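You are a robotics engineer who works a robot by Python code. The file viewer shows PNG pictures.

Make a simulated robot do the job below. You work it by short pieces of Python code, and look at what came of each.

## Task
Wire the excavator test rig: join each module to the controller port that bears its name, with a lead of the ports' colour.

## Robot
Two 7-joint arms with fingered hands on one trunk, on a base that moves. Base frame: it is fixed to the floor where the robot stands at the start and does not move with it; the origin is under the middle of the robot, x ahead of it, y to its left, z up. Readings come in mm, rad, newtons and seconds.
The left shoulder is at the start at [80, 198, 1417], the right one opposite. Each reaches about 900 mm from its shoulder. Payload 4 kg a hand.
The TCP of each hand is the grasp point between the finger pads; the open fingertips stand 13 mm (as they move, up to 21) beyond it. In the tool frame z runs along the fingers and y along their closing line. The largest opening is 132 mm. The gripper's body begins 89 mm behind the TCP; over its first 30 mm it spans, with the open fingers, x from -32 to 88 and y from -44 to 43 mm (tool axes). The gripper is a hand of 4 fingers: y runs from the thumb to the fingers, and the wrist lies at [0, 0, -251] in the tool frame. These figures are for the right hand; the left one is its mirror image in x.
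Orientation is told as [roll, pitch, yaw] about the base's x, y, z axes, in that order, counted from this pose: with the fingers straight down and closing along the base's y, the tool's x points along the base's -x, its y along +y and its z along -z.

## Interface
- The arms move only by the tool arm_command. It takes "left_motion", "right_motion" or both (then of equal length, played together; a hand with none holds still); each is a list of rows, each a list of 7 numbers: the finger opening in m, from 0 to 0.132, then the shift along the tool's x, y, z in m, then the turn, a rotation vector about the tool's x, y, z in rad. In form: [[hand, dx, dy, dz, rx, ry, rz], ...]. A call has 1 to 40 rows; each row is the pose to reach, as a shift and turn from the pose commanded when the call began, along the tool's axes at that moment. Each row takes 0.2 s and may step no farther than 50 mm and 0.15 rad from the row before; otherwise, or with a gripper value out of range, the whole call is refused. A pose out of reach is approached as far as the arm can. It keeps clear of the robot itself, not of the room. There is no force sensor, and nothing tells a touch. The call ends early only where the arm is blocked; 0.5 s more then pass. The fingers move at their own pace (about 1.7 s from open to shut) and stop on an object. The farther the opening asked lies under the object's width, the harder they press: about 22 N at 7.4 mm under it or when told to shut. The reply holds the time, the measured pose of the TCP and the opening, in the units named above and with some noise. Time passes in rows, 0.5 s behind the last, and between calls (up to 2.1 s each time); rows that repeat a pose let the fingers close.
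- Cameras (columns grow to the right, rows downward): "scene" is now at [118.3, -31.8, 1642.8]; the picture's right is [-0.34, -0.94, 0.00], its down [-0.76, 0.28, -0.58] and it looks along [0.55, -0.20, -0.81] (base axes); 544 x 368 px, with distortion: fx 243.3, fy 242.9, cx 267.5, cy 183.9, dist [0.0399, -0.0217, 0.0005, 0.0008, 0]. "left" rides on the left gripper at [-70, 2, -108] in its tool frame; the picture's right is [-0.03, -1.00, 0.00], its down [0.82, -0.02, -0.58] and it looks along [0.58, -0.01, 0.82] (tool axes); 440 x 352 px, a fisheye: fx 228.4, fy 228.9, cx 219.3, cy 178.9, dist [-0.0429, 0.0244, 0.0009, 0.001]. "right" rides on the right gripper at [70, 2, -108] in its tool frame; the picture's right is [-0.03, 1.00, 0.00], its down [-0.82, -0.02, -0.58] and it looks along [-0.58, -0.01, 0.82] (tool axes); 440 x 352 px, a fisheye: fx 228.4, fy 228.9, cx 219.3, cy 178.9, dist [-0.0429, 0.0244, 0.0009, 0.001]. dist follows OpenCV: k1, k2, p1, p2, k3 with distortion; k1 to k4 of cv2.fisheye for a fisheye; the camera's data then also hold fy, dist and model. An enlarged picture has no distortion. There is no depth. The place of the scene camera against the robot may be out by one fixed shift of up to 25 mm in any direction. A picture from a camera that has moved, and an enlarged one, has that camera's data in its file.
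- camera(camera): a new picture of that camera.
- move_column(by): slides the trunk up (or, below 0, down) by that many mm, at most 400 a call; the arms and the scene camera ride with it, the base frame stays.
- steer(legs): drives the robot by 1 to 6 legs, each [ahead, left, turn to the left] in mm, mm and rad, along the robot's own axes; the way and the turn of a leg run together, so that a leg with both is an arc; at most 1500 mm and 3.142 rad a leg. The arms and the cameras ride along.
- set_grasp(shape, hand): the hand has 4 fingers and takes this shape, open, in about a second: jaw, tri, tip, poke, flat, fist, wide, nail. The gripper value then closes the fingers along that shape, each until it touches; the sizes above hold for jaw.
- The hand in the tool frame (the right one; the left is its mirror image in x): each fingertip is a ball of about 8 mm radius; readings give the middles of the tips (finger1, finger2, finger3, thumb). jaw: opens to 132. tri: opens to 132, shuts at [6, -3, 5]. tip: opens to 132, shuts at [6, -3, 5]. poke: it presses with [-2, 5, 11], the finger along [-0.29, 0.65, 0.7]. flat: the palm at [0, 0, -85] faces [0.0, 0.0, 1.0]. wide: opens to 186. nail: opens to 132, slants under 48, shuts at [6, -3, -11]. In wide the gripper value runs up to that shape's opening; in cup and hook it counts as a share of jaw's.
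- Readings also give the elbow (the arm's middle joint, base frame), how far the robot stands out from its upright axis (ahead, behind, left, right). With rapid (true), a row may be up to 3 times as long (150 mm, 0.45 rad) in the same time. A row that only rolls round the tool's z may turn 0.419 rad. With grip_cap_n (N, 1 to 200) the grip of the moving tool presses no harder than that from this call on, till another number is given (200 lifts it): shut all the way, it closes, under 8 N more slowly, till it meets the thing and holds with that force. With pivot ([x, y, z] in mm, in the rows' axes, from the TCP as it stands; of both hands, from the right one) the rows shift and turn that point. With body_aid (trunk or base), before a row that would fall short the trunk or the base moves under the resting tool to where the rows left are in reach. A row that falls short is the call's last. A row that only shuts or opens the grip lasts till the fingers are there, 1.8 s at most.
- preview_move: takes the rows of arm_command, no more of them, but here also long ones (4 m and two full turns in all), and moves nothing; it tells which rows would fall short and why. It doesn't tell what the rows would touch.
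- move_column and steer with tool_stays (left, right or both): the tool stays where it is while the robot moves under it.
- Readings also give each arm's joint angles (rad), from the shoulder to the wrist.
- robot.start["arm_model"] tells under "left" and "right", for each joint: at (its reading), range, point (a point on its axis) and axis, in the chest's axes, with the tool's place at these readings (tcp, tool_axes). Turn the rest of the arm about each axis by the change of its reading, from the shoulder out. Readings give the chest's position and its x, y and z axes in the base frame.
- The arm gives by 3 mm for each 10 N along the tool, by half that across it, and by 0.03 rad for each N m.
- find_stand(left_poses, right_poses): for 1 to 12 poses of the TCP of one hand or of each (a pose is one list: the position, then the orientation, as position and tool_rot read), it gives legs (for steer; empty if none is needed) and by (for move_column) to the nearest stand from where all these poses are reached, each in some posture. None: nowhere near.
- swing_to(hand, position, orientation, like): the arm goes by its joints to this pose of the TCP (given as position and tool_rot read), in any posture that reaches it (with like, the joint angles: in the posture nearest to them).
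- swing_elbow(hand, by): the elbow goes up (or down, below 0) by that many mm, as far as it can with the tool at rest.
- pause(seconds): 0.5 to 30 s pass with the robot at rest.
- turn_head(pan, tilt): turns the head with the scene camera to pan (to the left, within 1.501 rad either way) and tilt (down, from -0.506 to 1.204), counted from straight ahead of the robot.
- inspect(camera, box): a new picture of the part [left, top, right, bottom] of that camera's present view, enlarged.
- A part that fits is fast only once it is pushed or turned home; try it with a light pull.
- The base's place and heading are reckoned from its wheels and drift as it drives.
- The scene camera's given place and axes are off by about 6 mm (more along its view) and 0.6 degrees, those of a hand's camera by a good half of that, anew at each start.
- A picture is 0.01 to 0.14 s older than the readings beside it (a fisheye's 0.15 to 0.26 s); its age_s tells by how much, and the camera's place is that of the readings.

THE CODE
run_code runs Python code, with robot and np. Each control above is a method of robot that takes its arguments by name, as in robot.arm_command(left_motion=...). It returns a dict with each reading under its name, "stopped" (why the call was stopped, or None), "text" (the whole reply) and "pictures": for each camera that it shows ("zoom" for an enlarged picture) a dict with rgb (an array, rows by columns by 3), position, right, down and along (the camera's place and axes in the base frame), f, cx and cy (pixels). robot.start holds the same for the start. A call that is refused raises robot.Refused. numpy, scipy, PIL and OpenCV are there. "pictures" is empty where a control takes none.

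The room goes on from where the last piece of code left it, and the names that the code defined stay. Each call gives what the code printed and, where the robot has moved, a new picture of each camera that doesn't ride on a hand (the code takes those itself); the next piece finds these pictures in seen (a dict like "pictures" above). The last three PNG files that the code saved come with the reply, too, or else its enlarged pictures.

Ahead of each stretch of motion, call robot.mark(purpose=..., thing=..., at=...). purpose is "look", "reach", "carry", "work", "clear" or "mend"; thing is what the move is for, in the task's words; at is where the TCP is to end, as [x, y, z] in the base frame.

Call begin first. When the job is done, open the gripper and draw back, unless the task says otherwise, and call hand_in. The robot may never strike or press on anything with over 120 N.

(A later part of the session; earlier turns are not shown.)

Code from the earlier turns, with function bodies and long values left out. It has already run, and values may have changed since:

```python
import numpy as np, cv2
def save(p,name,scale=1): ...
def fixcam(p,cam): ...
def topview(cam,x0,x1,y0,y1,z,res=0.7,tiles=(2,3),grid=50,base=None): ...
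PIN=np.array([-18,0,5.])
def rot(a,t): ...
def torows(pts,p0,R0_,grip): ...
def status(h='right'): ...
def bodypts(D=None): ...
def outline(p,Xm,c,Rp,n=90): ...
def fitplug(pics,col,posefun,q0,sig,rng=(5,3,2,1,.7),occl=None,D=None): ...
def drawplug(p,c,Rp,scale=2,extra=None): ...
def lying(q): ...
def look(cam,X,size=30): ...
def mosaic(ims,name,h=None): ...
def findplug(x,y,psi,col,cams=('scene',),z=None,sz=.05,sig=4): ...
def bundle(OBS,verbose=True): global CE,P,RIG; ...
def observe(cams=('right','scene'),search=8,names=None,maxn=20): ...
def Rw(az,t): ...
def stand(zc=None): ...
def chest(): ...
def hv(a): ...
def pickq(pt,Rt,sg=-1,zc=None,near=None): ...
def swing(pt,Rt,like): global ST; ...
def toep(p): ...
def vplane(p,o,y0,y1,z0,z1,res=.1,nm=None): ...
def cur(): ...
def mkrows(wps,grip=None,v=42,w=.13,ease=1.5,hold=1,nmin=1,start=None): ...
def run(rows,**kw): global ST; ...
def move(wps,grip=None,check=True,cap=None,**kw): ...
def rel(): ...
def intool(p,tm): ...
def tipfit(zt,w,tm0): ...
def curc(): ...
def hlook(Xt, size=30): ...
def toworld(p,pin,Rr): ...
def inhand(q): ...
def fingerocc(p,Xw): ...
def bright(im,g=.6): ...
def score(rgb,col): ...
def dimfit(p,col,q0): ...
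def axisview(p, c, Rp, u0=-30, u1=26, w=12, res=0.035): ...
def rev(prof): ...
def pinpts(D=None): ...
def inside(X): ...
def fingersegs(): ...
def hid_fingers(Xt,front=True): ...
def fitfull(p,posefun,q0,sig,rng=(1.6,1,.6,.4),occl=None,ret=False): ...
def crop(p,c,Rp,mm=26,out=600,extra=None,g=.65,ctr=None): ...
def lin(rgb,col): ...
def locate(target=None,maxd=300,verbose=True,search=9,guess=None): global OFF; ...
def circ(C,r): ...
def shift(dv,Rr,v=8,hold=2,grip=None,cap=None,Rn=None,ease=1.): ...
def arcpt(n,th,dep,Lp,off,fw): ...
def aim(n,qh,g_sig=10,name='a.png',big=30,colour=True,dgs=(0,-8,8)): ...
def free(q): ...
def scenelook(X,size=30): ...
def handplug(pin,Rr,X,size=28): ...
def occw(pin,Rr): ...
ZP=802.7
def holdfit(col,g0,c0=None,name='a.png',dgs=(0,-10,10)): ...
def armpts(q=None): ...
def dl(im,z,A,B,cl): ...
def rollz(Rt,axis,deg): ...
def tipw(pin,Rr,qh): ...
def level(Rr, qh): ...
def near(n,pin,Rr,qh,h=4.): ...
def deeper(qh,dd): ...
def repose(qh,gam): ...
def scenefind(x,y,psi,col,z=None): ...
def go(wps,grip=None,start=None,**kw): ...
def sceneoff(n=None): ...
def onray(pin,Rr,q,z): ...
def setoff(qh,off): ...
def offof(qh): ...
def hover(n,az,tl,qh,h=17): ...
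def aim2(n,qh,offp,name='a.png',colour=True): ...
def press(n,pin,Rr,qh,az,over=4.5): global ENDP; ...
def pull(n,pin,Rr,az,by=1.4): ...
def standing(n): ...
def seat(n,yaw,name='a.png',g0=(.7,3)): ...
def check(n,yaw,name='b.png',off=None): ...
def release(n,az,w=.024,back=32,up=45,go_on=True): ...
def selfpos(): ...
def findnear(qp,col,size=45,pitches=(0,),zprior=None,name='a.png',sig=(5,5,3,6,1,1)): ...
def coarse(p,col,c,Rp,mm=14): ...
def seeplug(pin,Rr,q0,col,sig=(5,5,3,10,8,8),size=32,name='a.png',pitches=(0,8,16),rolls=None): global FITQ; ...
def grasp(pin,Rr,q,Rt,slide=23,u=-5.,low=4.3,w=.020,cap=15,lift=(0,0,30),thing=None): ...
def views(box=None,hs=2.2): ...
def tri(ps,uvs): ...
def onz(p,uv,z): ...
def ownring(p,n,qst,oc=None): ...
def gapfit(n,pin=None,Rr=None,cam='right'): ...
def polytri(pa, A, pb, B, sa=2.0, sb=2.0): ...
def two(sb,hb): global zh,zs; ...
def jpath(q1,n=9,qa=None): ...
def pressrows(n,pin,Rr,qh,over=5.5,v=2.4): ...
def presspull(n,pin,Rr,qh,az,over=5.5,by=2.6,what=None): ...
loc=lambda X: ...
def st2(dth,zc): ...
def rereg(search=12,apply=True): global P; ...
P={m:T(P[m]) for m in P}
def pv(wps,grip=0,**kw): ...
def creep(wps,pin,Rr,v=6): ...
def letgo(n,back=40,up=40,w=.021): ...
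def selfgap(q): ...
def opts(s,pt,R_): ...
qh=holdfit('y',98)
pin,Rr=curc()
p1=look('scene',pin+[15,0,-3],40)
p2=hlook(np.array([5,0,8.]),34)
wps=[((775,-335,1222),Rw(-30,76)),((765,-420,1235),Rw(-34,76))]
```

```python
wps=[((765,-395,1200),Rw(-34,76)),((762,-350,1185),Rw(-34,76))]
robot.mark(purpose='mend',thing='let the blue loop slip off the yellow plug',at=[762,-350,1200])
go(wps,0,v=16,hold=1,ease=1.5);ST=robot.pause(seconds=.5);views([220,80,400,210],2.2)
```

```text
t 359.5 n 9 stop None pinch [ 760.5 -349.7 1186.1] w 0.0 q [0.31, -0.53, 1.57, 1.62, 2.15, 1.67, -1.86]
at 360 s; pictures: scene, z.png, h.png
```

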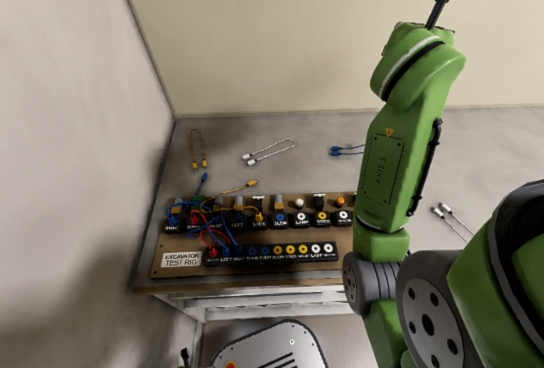

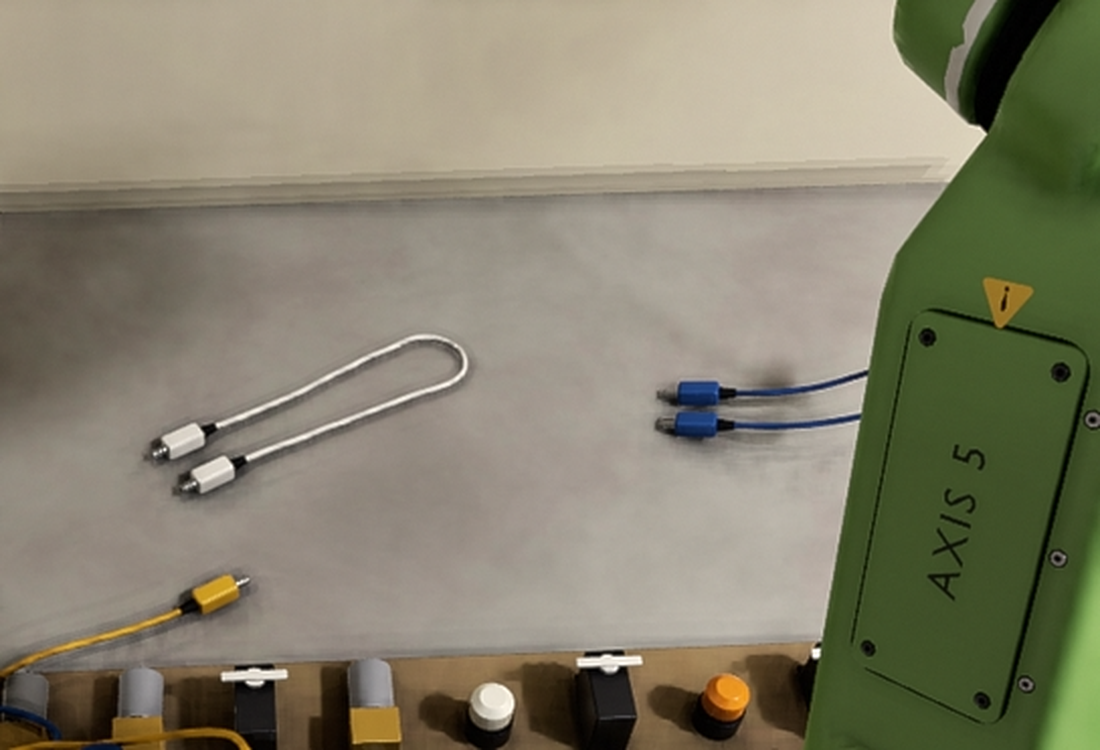

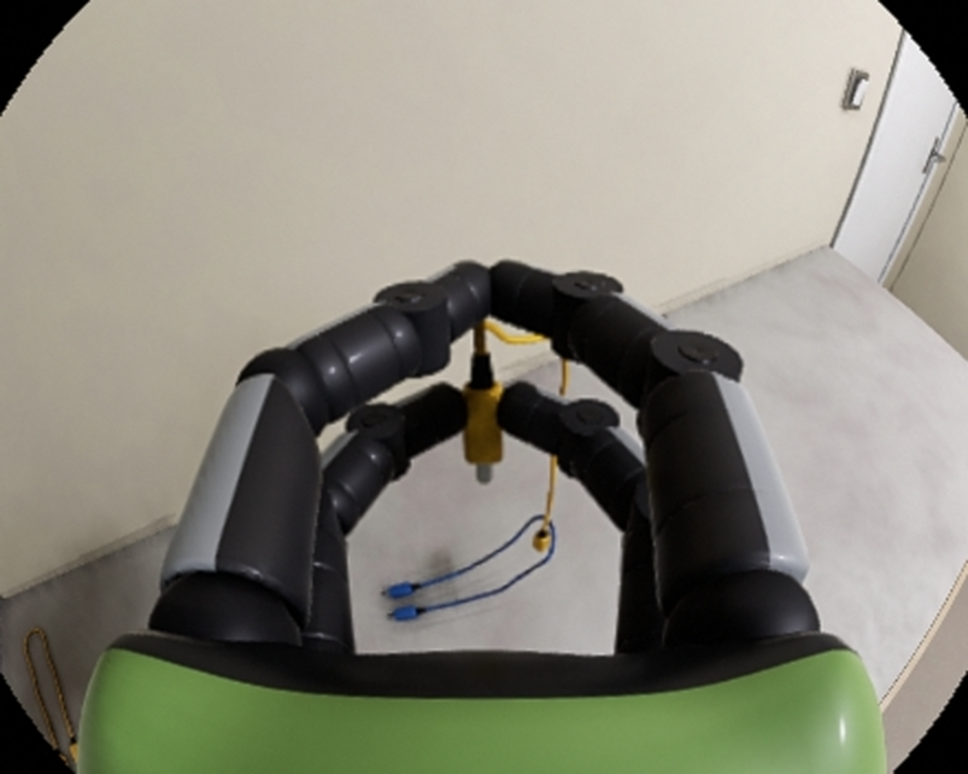

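```python
z=robot.inspect(camera='right',box=[222,218,272,268])['pictures']['zoom'];zh=fixcam(z,'right');a1=bright(cv2.resize(np.asarray(z['rgb']),(880,880),interpolation=cv2.INTER_CUBIC),.7)
z=robot.inspect(camera='right',box=[165,135,295,295])['pictures']['zoom'];zh2=fixcam(z,'right');a2=bright(cv2.resize(np.asarray(z['rgb']),(880,880),interpolation=cv2.INTER_CUBIC),.7);save(np.hstack([a1,a2]),'a.png');print(zh['f'],zh['position'])
```

```text
1641.4 [ 683.7  -297.38 1299.13]
at 360 s; pictures: a.png
```

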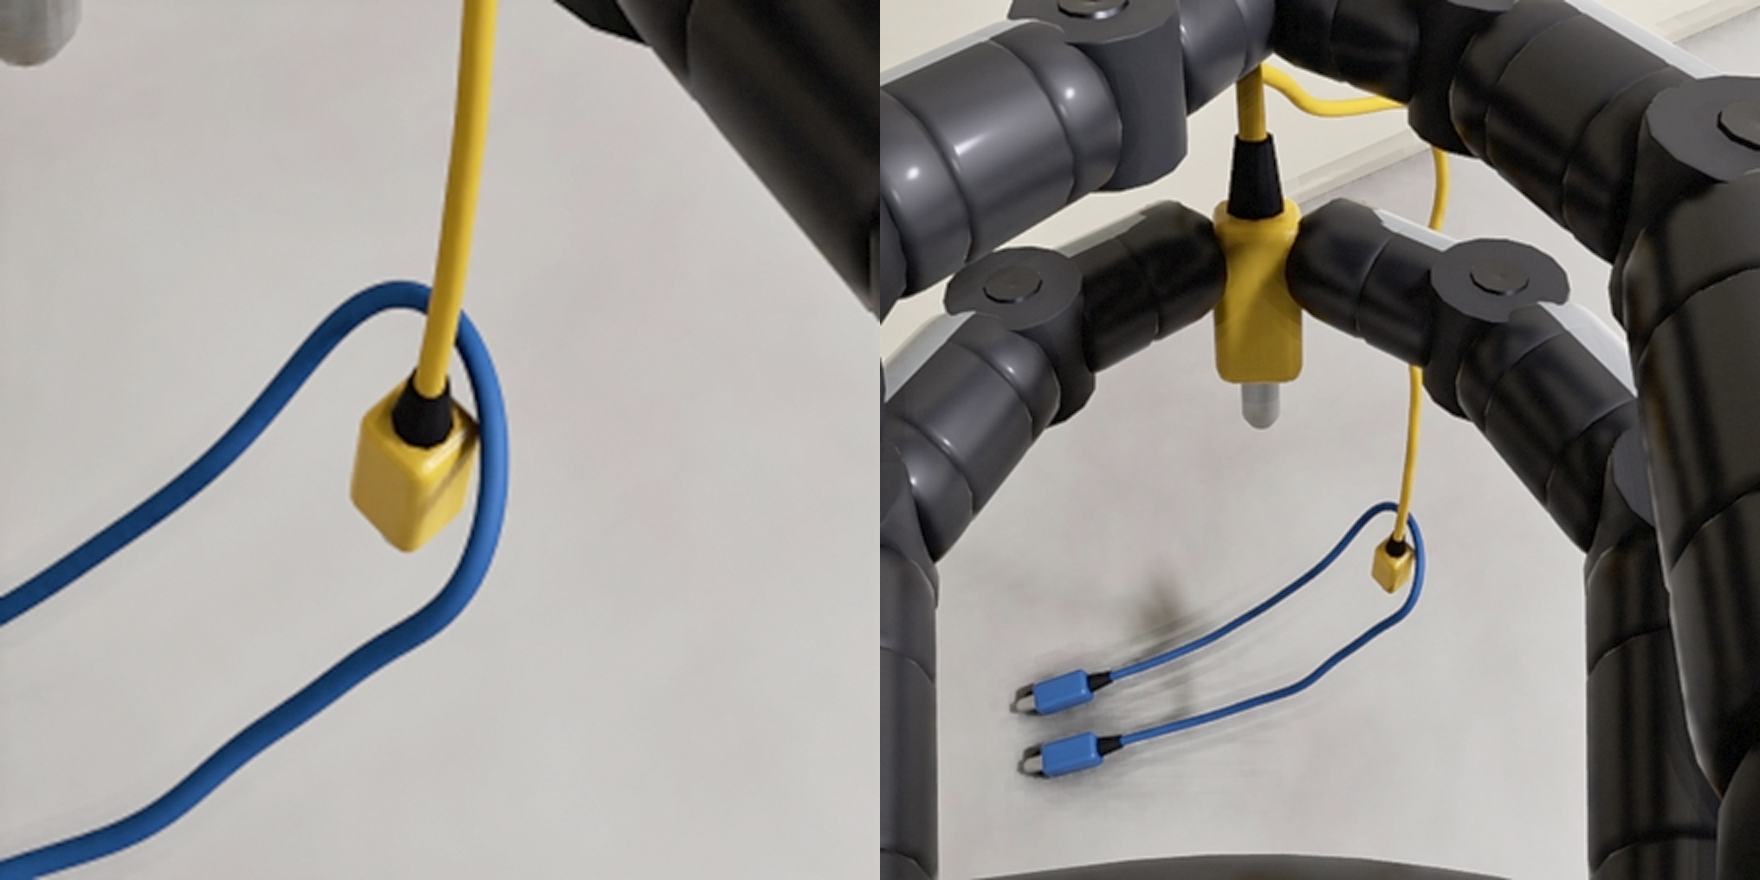

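```python
wps=[((762,-375,1240),Rw(-34,77)),((758,-372,1295),Rw(-34,79)),((735,-330,1300),Rw(-34,79))]
robot.mark(purpose='mend',thing='lift the yellow lead out of the blue loop',at=[735,-330,1315])
if pv(wps,v=18,hold=1,ease=1.5):go(wps,0,v=18,hold=1,ease=1.5);ST=robot.pause(seconds=.5);views(None,2.2)
```

```text
12 every row is in reach
t 363.0 n 12 stop None pinch [ 736.  -330.4 1301.2] w 0.0 q [0.25, -0.16, 1.68, 1.49, 1.92, 2.03, -2.17]
at 365 s; pictures: scene, h.png
```

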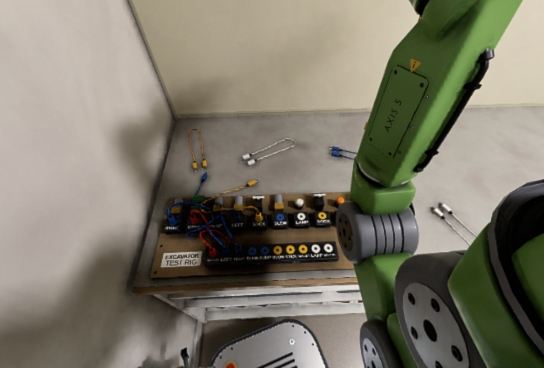

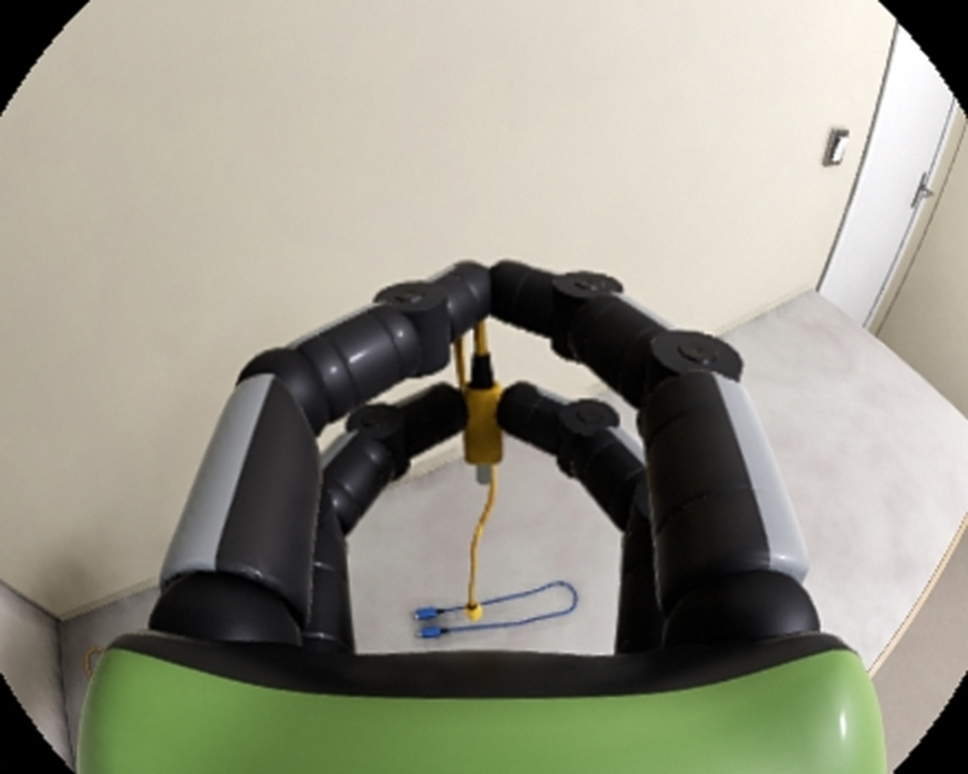

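```python
n='mBOOM';az=-32;qh=setoff(qh,6.2);hov,Rt=hover(n,az,77,qh);hov=hov-np.array([0,0,-2])
wps=[((738,-378,1225),Rw(-34,78)),((740,-392,1150),Rw(-34,77)),((728,-352,1092),Rw(-34,77)),((702,-292,1020),Rw(-33,77)),((662,-232,952),Rt),(hov+[14,-6,34],Rt),(hov,Rt)]
robot.mark(purpose='carry',thing='yellow plug to the BOOM module',at=(hov-Rt@PIN).tolist())
go(wps,0,v=28,hold=2,ease=2);print(selfgap(ST['right_joint angles']))
pin,Rr,qh=aim2(n,qh,6.2);views(None,2)
```

```text
t 369.6 n 24 stop None pinch [ 603.5 -193.7  875.7] w 0.0 q [-0.74, -0.83, 0.43, 2.17, 1.19, 1.9, -0.83]
(array([ -14., -281., -113.]), array([ -37., -303., -281.]))
inhand [-26.   -0.6   8.7 100.6  -0.    0. ] (113, 122) pinch u,off [-7.2  0.6  5.1] | axis [-0.34  0.2  -0.92] tilt 23.5 tip-port [-9.6  3.9 20.4] pinch-port [-4.7  0.4 46.9] OFF [-3.8  0.8 -2.2]
  blended off 5.8 tip-port [-9.2  3.6 19.8]
at 370 s; pictures: scene, a.png, h.png
```

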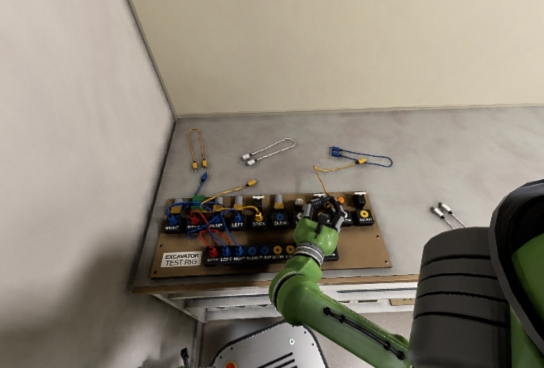

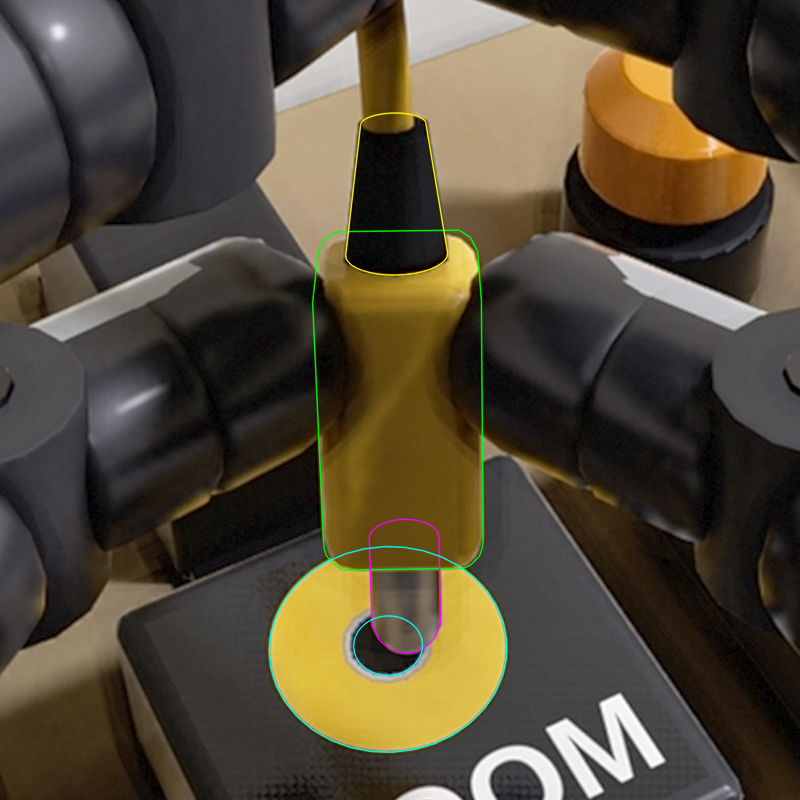

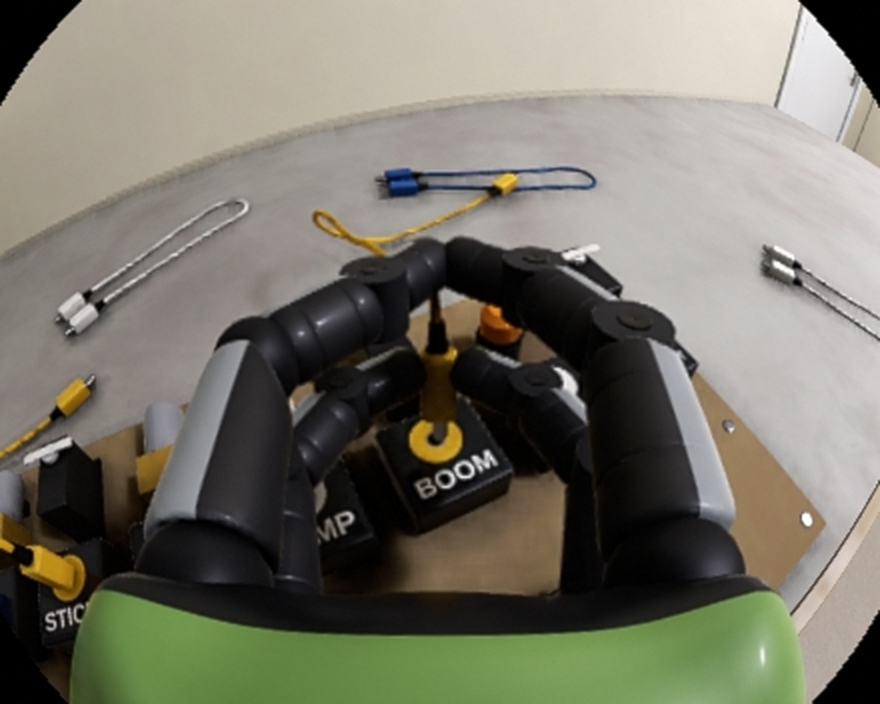

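```python
Rn=level(Rw(az,80),qh);tg=P[n]+[0,0,4]-tipw(np.zeros(3),Rn,qh)[0]
go([(tg*[1,1,0]*.9+pin*[.1,.1,0]+[0,0,.5*(tg[2]+pin[2])],Rn),(tg,Rn)],0,start=(pin,Rr),v=6,w=.03,hold=2,ease=1)
pin,Rr,qh=aim2(n,qh,5.8,colour=False)
```

```text
t 371.1 n 7 stop None pinch [ 611.8 -198.2  858.5] w 0.0 q [-0.71, -0.8, 0.38, 2.1, 1.18, 1.82, -0.7]
inhand [-25.6  -0.4   8.1 100.4   0.6   0.6] (107, 122) pinch u,off [-6.9  0.5  4.4] | axis [-0.3   0.17 -0.94] tilt 20.3 tip-port [-0.   0.1  3.6] pinch-port [ 4.1 -2.7 29.9] OFF [-1.8  1.1 -2.5]
  blended off 5.3 tip-port [ 0.5 -0.2  2.8]
at 371 s; pictures: scene, a.png
```

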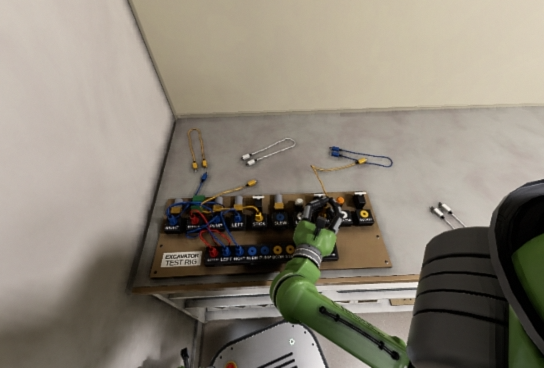

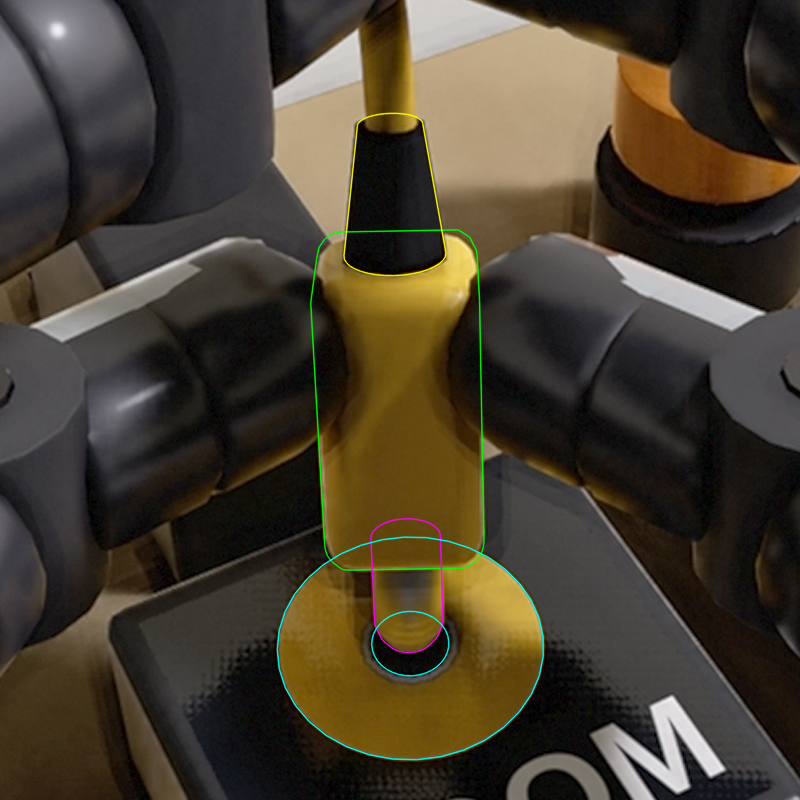

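```python
g,pin,Rr=presspull(n,pin,Rr,qh,az,what='yellow plug into the BOOM module port')
```

```text
t 373.6 n 12 stop None pinch [ 603.9 -192.   849.1] w 0.0 q [-0.78, -0.79, 0.37, 2.07, 1.13, 1.9, -0.69]
seat gap 0.76 [-33.3   0.8   1.7] (82, 103) pinch-port [-4.1  2.2 20. ]
short of command [ 0.7 -0.2  5.2] [[17.7, 7.0, 5.0], [-18.4, 9.6, 3.6], [-18.4, -11.3, 4.5], [19.3, -2.0, 4.5]]
t 374.9 n 6 stop None pinch [ 602.7 -193.9  849.3] w 0.0 q [-0.77, -0.8, 0.38, 2.08, 1.14, 1.9, -0.7]
seat gap 0.70 [-33.3   1.4   1.6] (81, 103) pinch-port [-4.2  1.7 20.9]
pull mm 1.71 hand rose 0.89
at 375 s; pictures: scene, b.png
```

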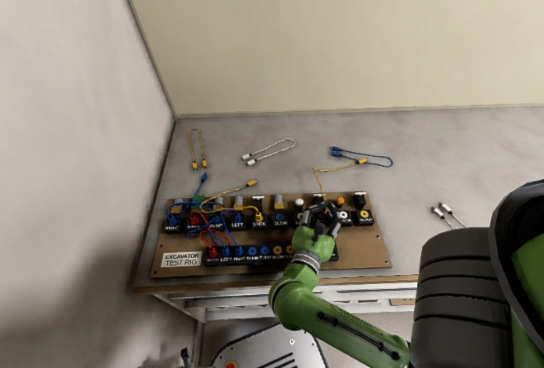

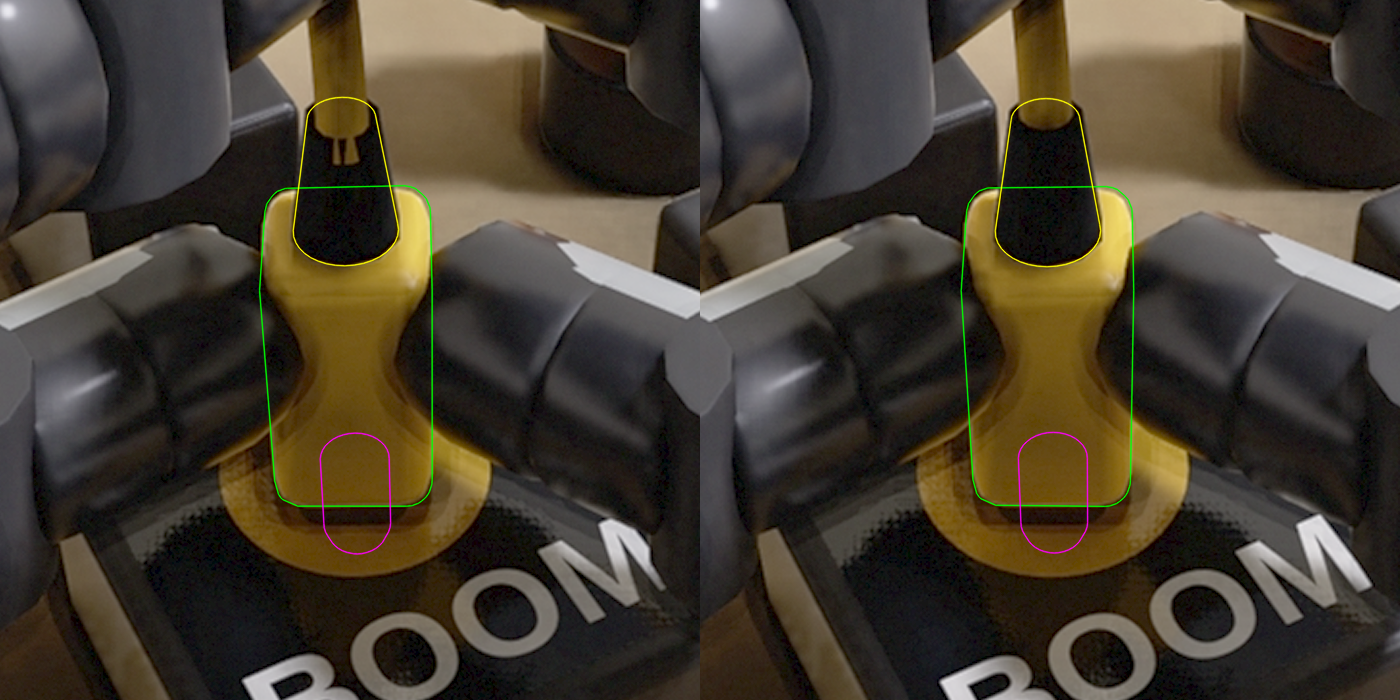

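```python
letgo(n,back=28,up=50);topview('scene',640,980,-520,60,ZP,0.42,(2,3))[0].save('t.png')
```

```text
t 377.4 n 6 stop None pinch [ 579.5 -180.3  904.7] w 21.2 q [-0.96, -0.86, 0.5, 2.18, 0.92, 2.21, -1.01]
at 377 s; pictures: scene, t.png
```

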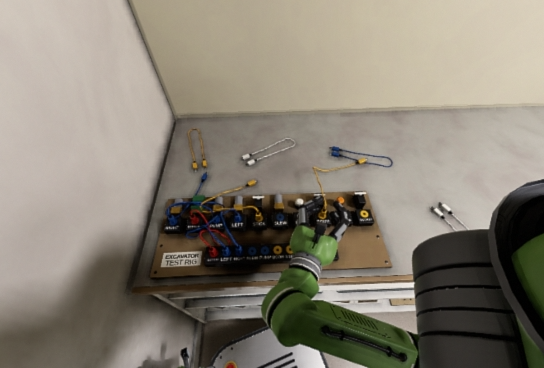

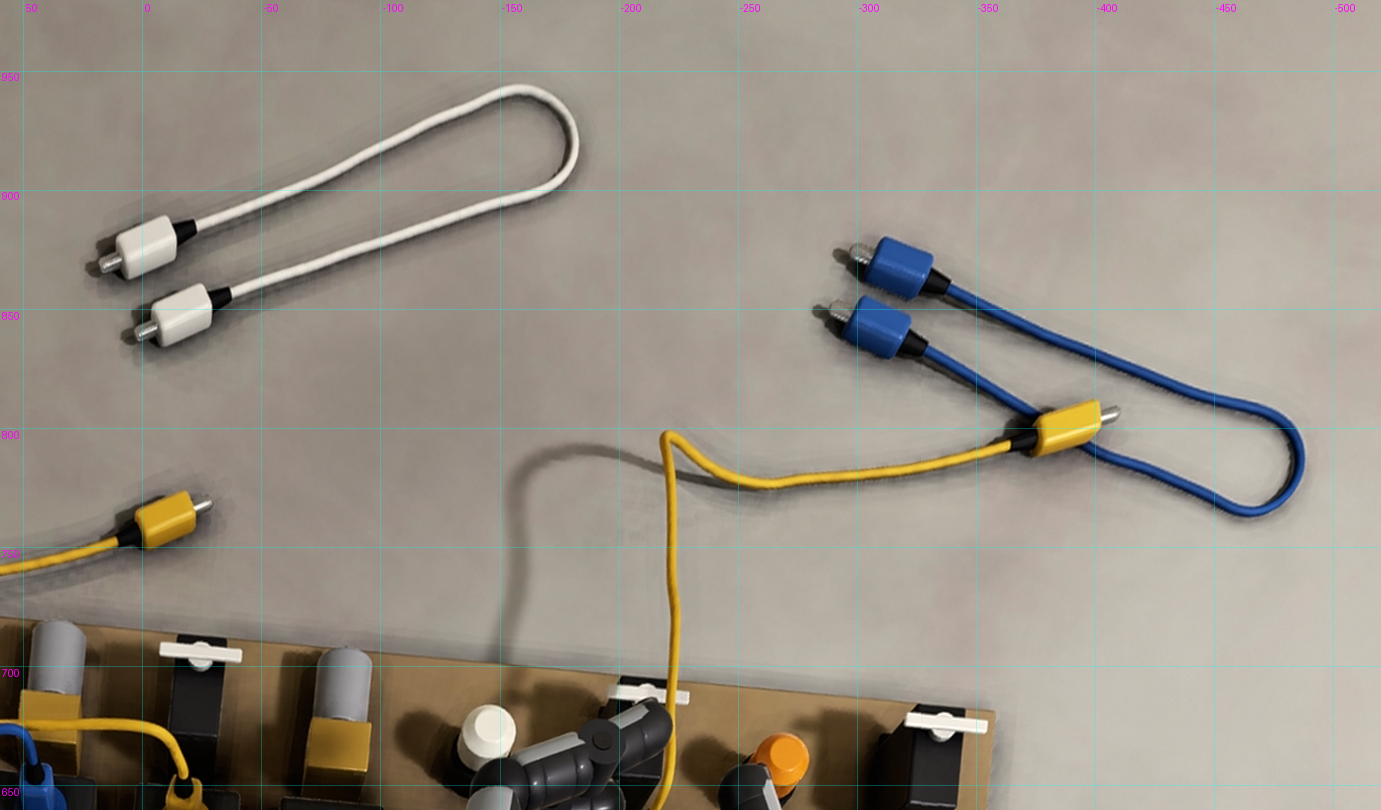

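```python
qs=scenefind(868,-317,68,'b');qs2=scenefind(843,-309,62,'b');c,Rp=free(qs);d=Rp[:,0];Rg=Rw(qs[3]-180,4);pre=c-30*d+[0,0,30];print(((qs2[:3]-c)@Rp).round(1))
print(opts(stand(),pre,Rg));print(opts(stand(),c+[0,0,4],Rg))
for zc in(1207,1280):
  for nm,azs in(('mSLEW',(0,-10,-20)),('mLAMP',(0,-10))):
    for a_z in azs:print(zc,nm,a_z,opts(stand(zc),P[nm]+[0,0,17],Rw(a_z,77)))
p,Rc_=cur();wps=[((600,-190,975),Rw(-34,68)),((720,-270,985),Rw(-62,36)),(pre+[-10,0,45],Rw(qs[3]-175,8)),(pre,Rg)];pv(wps,.02,v=42,w=.145,hold=2)
```

```text
scene plug [ 867.3 -317.2  802.7   68.    -0.3    0. ] (125, 169)
scene plug [ 842.4 -308.1  802.7   65.5   -0.6    0.1] (115, 168)
[-0.9 26.6  0. ]
0.50 [0.5, 0.6, 0.5, 0.7, 2.2, 2.4, -0.8] y-245,-324            0.50 [0.5, 0.6, 0.5, 0.7, 0.8, -2.4, -2.2] y-245,-324           
0.58 [0.4, 0.7, 0.4, 0.7, 2.2, 2.3, -0.7] y-242,-313            0.58 [0.4, 0.7, 0.4, 0.7, 0.8, -2.3, -2.2] y-242,-313           
1207 mSLEW 0 0.31 [-0.8, -0.8, 0.3, 2.2, 1.5, 1.3, -0.6] y-290,-332          0.05 [-0.8, -1.0, 0.5, 2.0, -0.9, -1.3, -2.9] y-302,-331        
1207 mSLEW -10 0.38 [-1.0, -0.8, 0.4, 2.0, 1.3, 1.6, -0.7] y-293,-312          0.21 [-1.0, -0.9, 0.6, 1.9, -0.8, -1.6, -2.8] y-305,-312        
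1207 mSLEW -20 0.50 [-1.0, -0.6, 0.5, 1.9, 1.2, 1.9, -0.8] y-281,-278          0.34 [-1.0, -0.8, 0.7, 1.8, -0.7, -1.9, -2.7] y-295,-279        
1207 mLAMP 0 0.21 [-0.5, -0.9, 0.2, 2.3, 1.6, 0.9, -0.4] y-266,-312          -                                                               
1207 mLAMP -10 0.22 [-0.8, -0.7, 0.0, 2.4, 1.4, 1.4, -0.6] y-278,-336          0.14 [-0.8, -1.0, 0.4, 2.2, -0.9, -1.4, -2.9] y-294,-335        
1280 mSLEW 0 0.44 [-0.8, -0.7, 0.1, 2.0, 1.4, 1.2, -0.3] y-279,-326          0.25 [-0.8, -0.9, 0.5, 1.8, -1.1, -1.2, -2.7] y-295,-323        
1280 mSLEW -10 0.50 [-1.0, -0.6, 0.2, 1.9, 1.3, 1.6, -0.5] y-280,-308          0.35 [-1.0, -0.6, 0.2, 1.9, -0.9, -1.6, -2.7] y-280,-308        
1280 mSLEW -20 0.64 [-1.0, -0.5, 0.2, 1.8, 1.2, 1.9, -0.6] y-266,-277          0.47 [-1.0, -0.7, 0.5, 1.6, -0.8, -1.8, -2.5] y-285,-275        
1280 mLAMP 0 0.28 [-0.5, -0.9, 0.1, 2.1, 1.4, 0.8, -0.1] y-262,-305          0.16 [-0.5, -0.9, 0.1, 2.1, -1.3, -0.8, -2.8] y-262,-305        
1280 mLAMP -10 0.29 [-0.8, -0.9, 0.3, 1.9, 1.4, 1.4, -0.3] y-287,-327          0.29 [-0.8, -0.9, 0.3, 1.9, -1.0, -1.4, -2.7] y-287,-327        
18 every row is in reach
at 377 s; pictures: scene, 1710_zoom.png, 1712_zoom.png
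```

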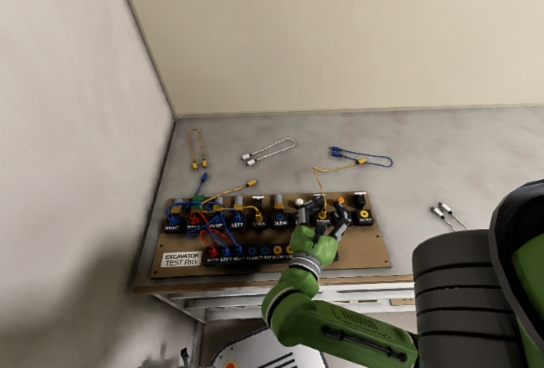

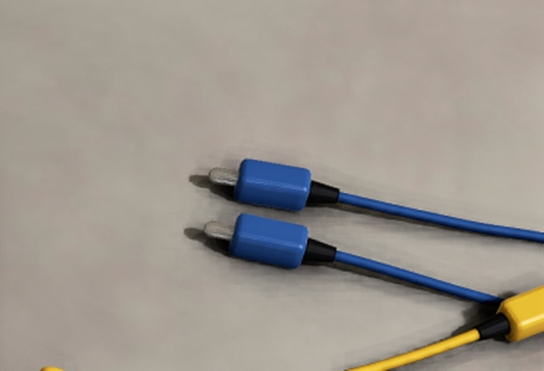

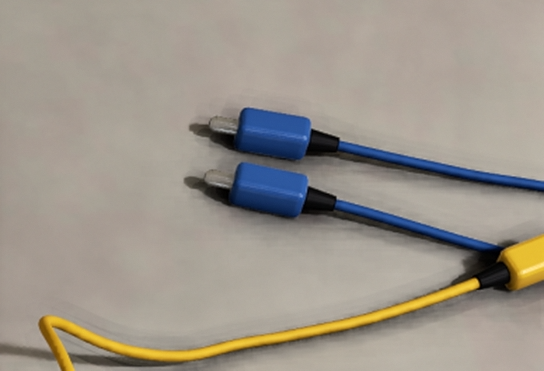

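```python
robot.mark(purpose='reach',thing='blue lead for SLEW',at=(pre-Rg@PIN).tolist())
go(wps,.019,v=42,w=.145,hold=2)
pin,Rr,q=findnear(qs,'b');print(q.round(1),pin.round(1));views(None,1.8)
```

```text
t 381.8 n 18 stop None pinch [ 858.8 -343.   836.6] w 19.5 q [0.49, 0.65, 0.43, 0.78, 2.17, 2.38, -0.81]
plug [ 865.4 -318.1  807.1   67.8    2.1   -0.3] (134, 152)
height over plug: by size 30.3, by reading 33.3
[ 865.9 -316.8  805.2   67.8    2.1   -0.3] [ 855.6 -345.8  837.4]
at 382 s; pictures: scene, a.png, h.png
```

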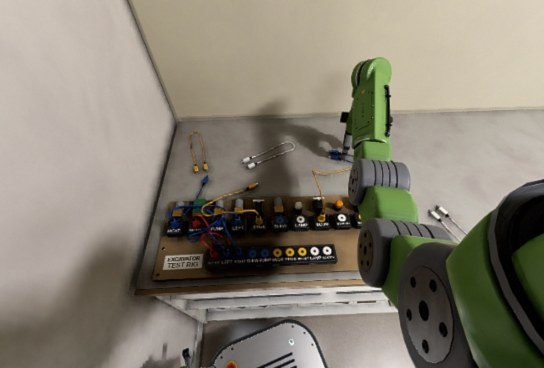

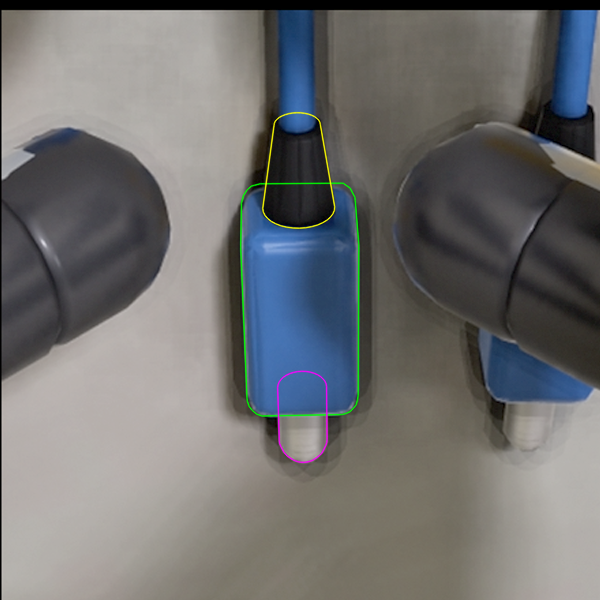

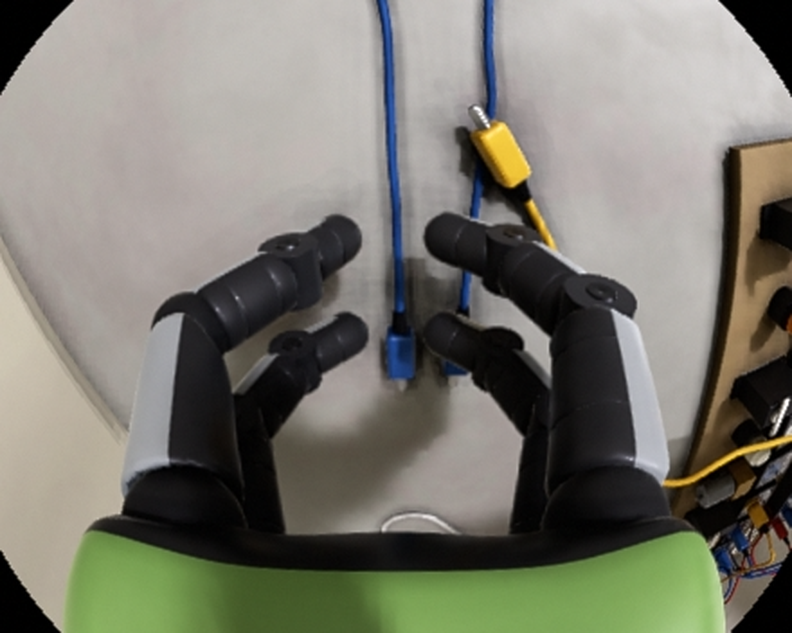

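```python
Rg=Rw(q[3]-180,3);q[4]=0;robot.mark(purpose='reach',thing='first plug of the blue SLEW lead',at=(q[:3]+[0,0,4]-Rg@PIN).tolist())
grasp(pin,Rr,q,Rg,slide=25,u=-4.3,w=.019,lift=(6,0,45),thing='blue plug to the SLEW module')
qh=holdfit('b',93);views(None,1.8)
```

```text
t 385.3 n 10 stop None pinch [ 865.9 -318.9  808.6] w 0.2 q [0.46, 0.66, 0.34, 0.8, 2.27, 2.27, -0.69]
short [-1.6 -0.8 -0. ] [[17.2, 5.4, 5.7], [-18.4, 10.2, 3.7], [-18.4, -11.5, 5.3], [18.8, -2.1, 6.5]]
t 387.3 n 7 stop None pinch [ 870.4 -317.7  852.6] w 0.2 q [0.45, 0.68, 0.44, 0.76, 2.17, 2.42, -0.79]
[[17.2, 5.4, 5.7], [-18.4, 10.2, 3.7], [-17.6, -11.9, 5.4], [18.8, -3.3, 5.1]]
inhand [-24.8  -0.3   9.9  93.6   0.   -1.7] (100, 116) pinch u,off [-6.5  0.1  5.3]
at 387 s; pictures: scene, a.png, h.png
```

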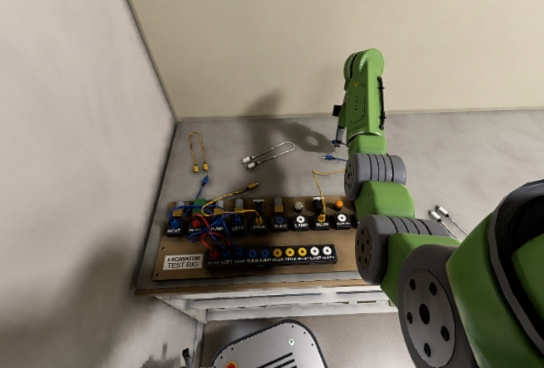

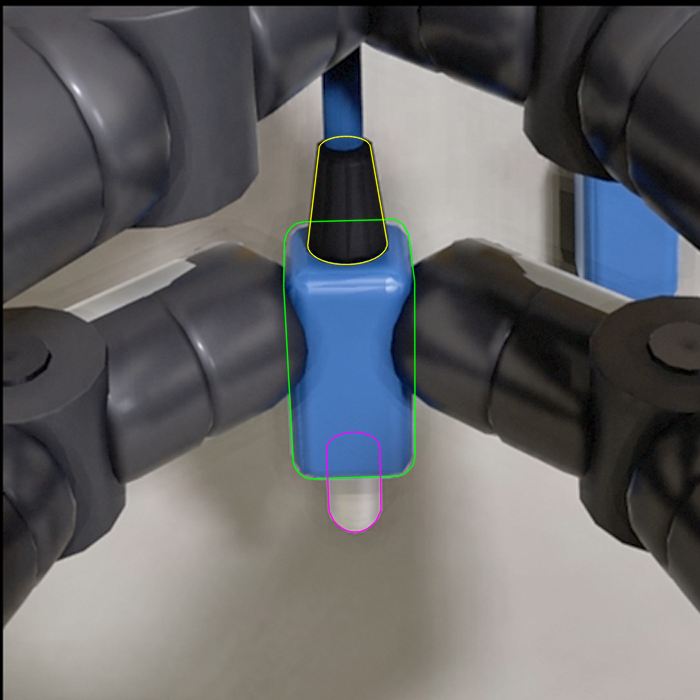

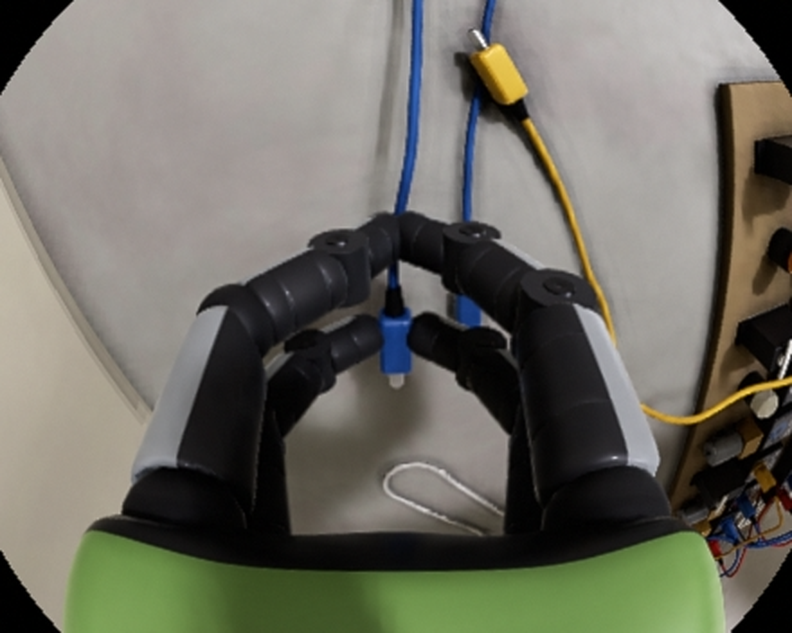

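```python
wps=[((895,-335,920),Rw(-92,20)),((895,-355,1020),Rw(-62,45)),((860,-345,1120),Rw(-35,66)),((820,-300,1182),Rw(-18,74)),((778,-175,1180),Rw(-12,76))]
robot.mark(purpose='carry',thing='blue plug to the SLEW module',at=(P['mSLEW']+[0,0,60]).tolist())
if pv(wps,v=28,w=.14,hold=1,ease=2):go(wps,0,v=28,w=.14,hold=1,ease=2);ST=robot.pause(seconds=.5);views([220,100,420,230],2.2)
```

```text
24 every row is in reach
t 392.5 n 24 stop None pinch [ 777.1 -176.3 1178.4] w 0.2 q [-0.05, -0.35, 1.22, 1.9, 2.12, 1.8, -1.97]
at 395 s; pictures: scene, z.png, h.png
```

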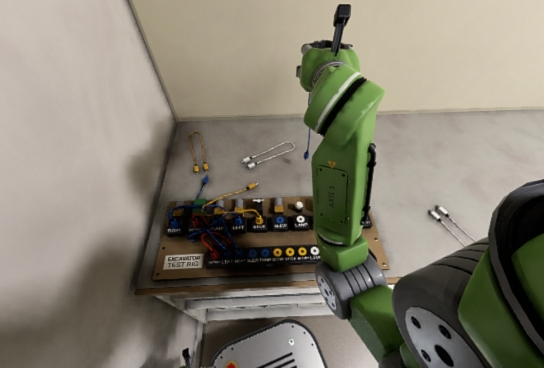

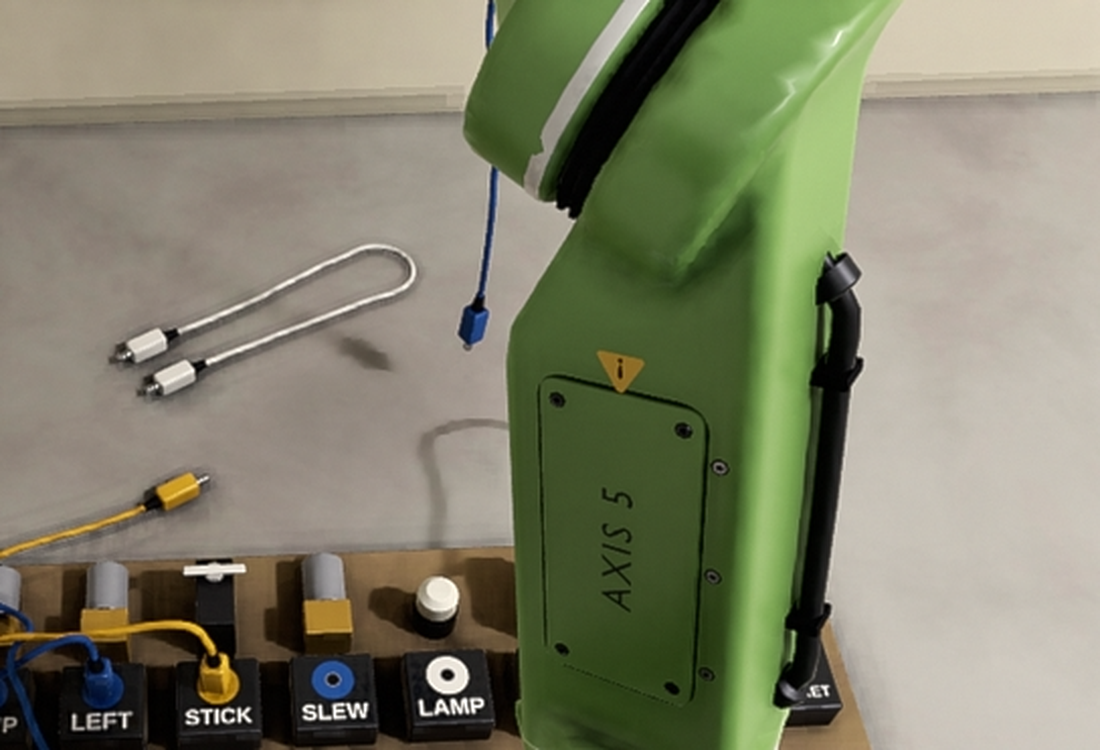

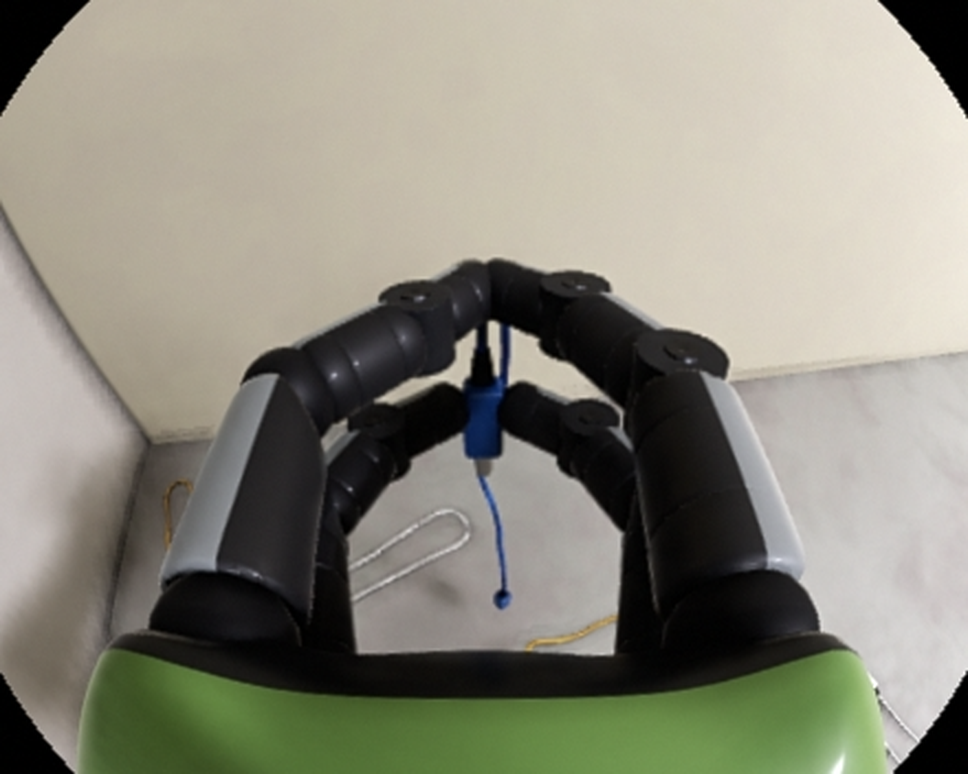

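```python
n='mSLEW';az=-9;qh=setoff(qh,5.5);hov,Rt=hover(n,az,78,qh);hov=hov-np.array([-2,1,-1])
wps=[((777,-150,1142),Rw(-12,76)),((770,-112,1092),Rw(-11,76)),((748,-72,1020),Rw(-10,77)),((700,-60,955),Rt),((648,-73,918),Rt),(hov+[4,0,20],Rt),(hov,Rt)]
robot.mark(purpose='carry',thing='blue plug to the SLEW module',at=(hov-Rt@PIN).tolist())
go(wps,0,v=28,hold=2,ease=1.5);print(selfgap(ST['right_joint angles']))
pin,Rr,qh=aim2(n,qh,5.5);views(None,2)
```

```text
t 399.1 n 18 stop None pinch [619.6 -76.2 871.5] w 0.2 q [-0.94, -0.8, 0.44, 2.06, 1.34, 1.61, -0.67]
(array([   7., -295., -117.]), array([  -8., -315., -287.]))
inhand [-24.5  -0.3   9.2  94.3  -0.3  -2.4] (95, 116) pinch u,off [-6.2  0.1  4.7] | axis [-0.28  0.05 -0.96] tilt 16.3 tip-port [-4.3  3.1 18.4] pinch-port [-1.7  2.2 44.4] OFF [-2.9  2.2 -2. ]
  blended off 5.2 tip-port [-3.9  3.  17.9]
at 399 s; pictures: scene, a.png, h.png
```

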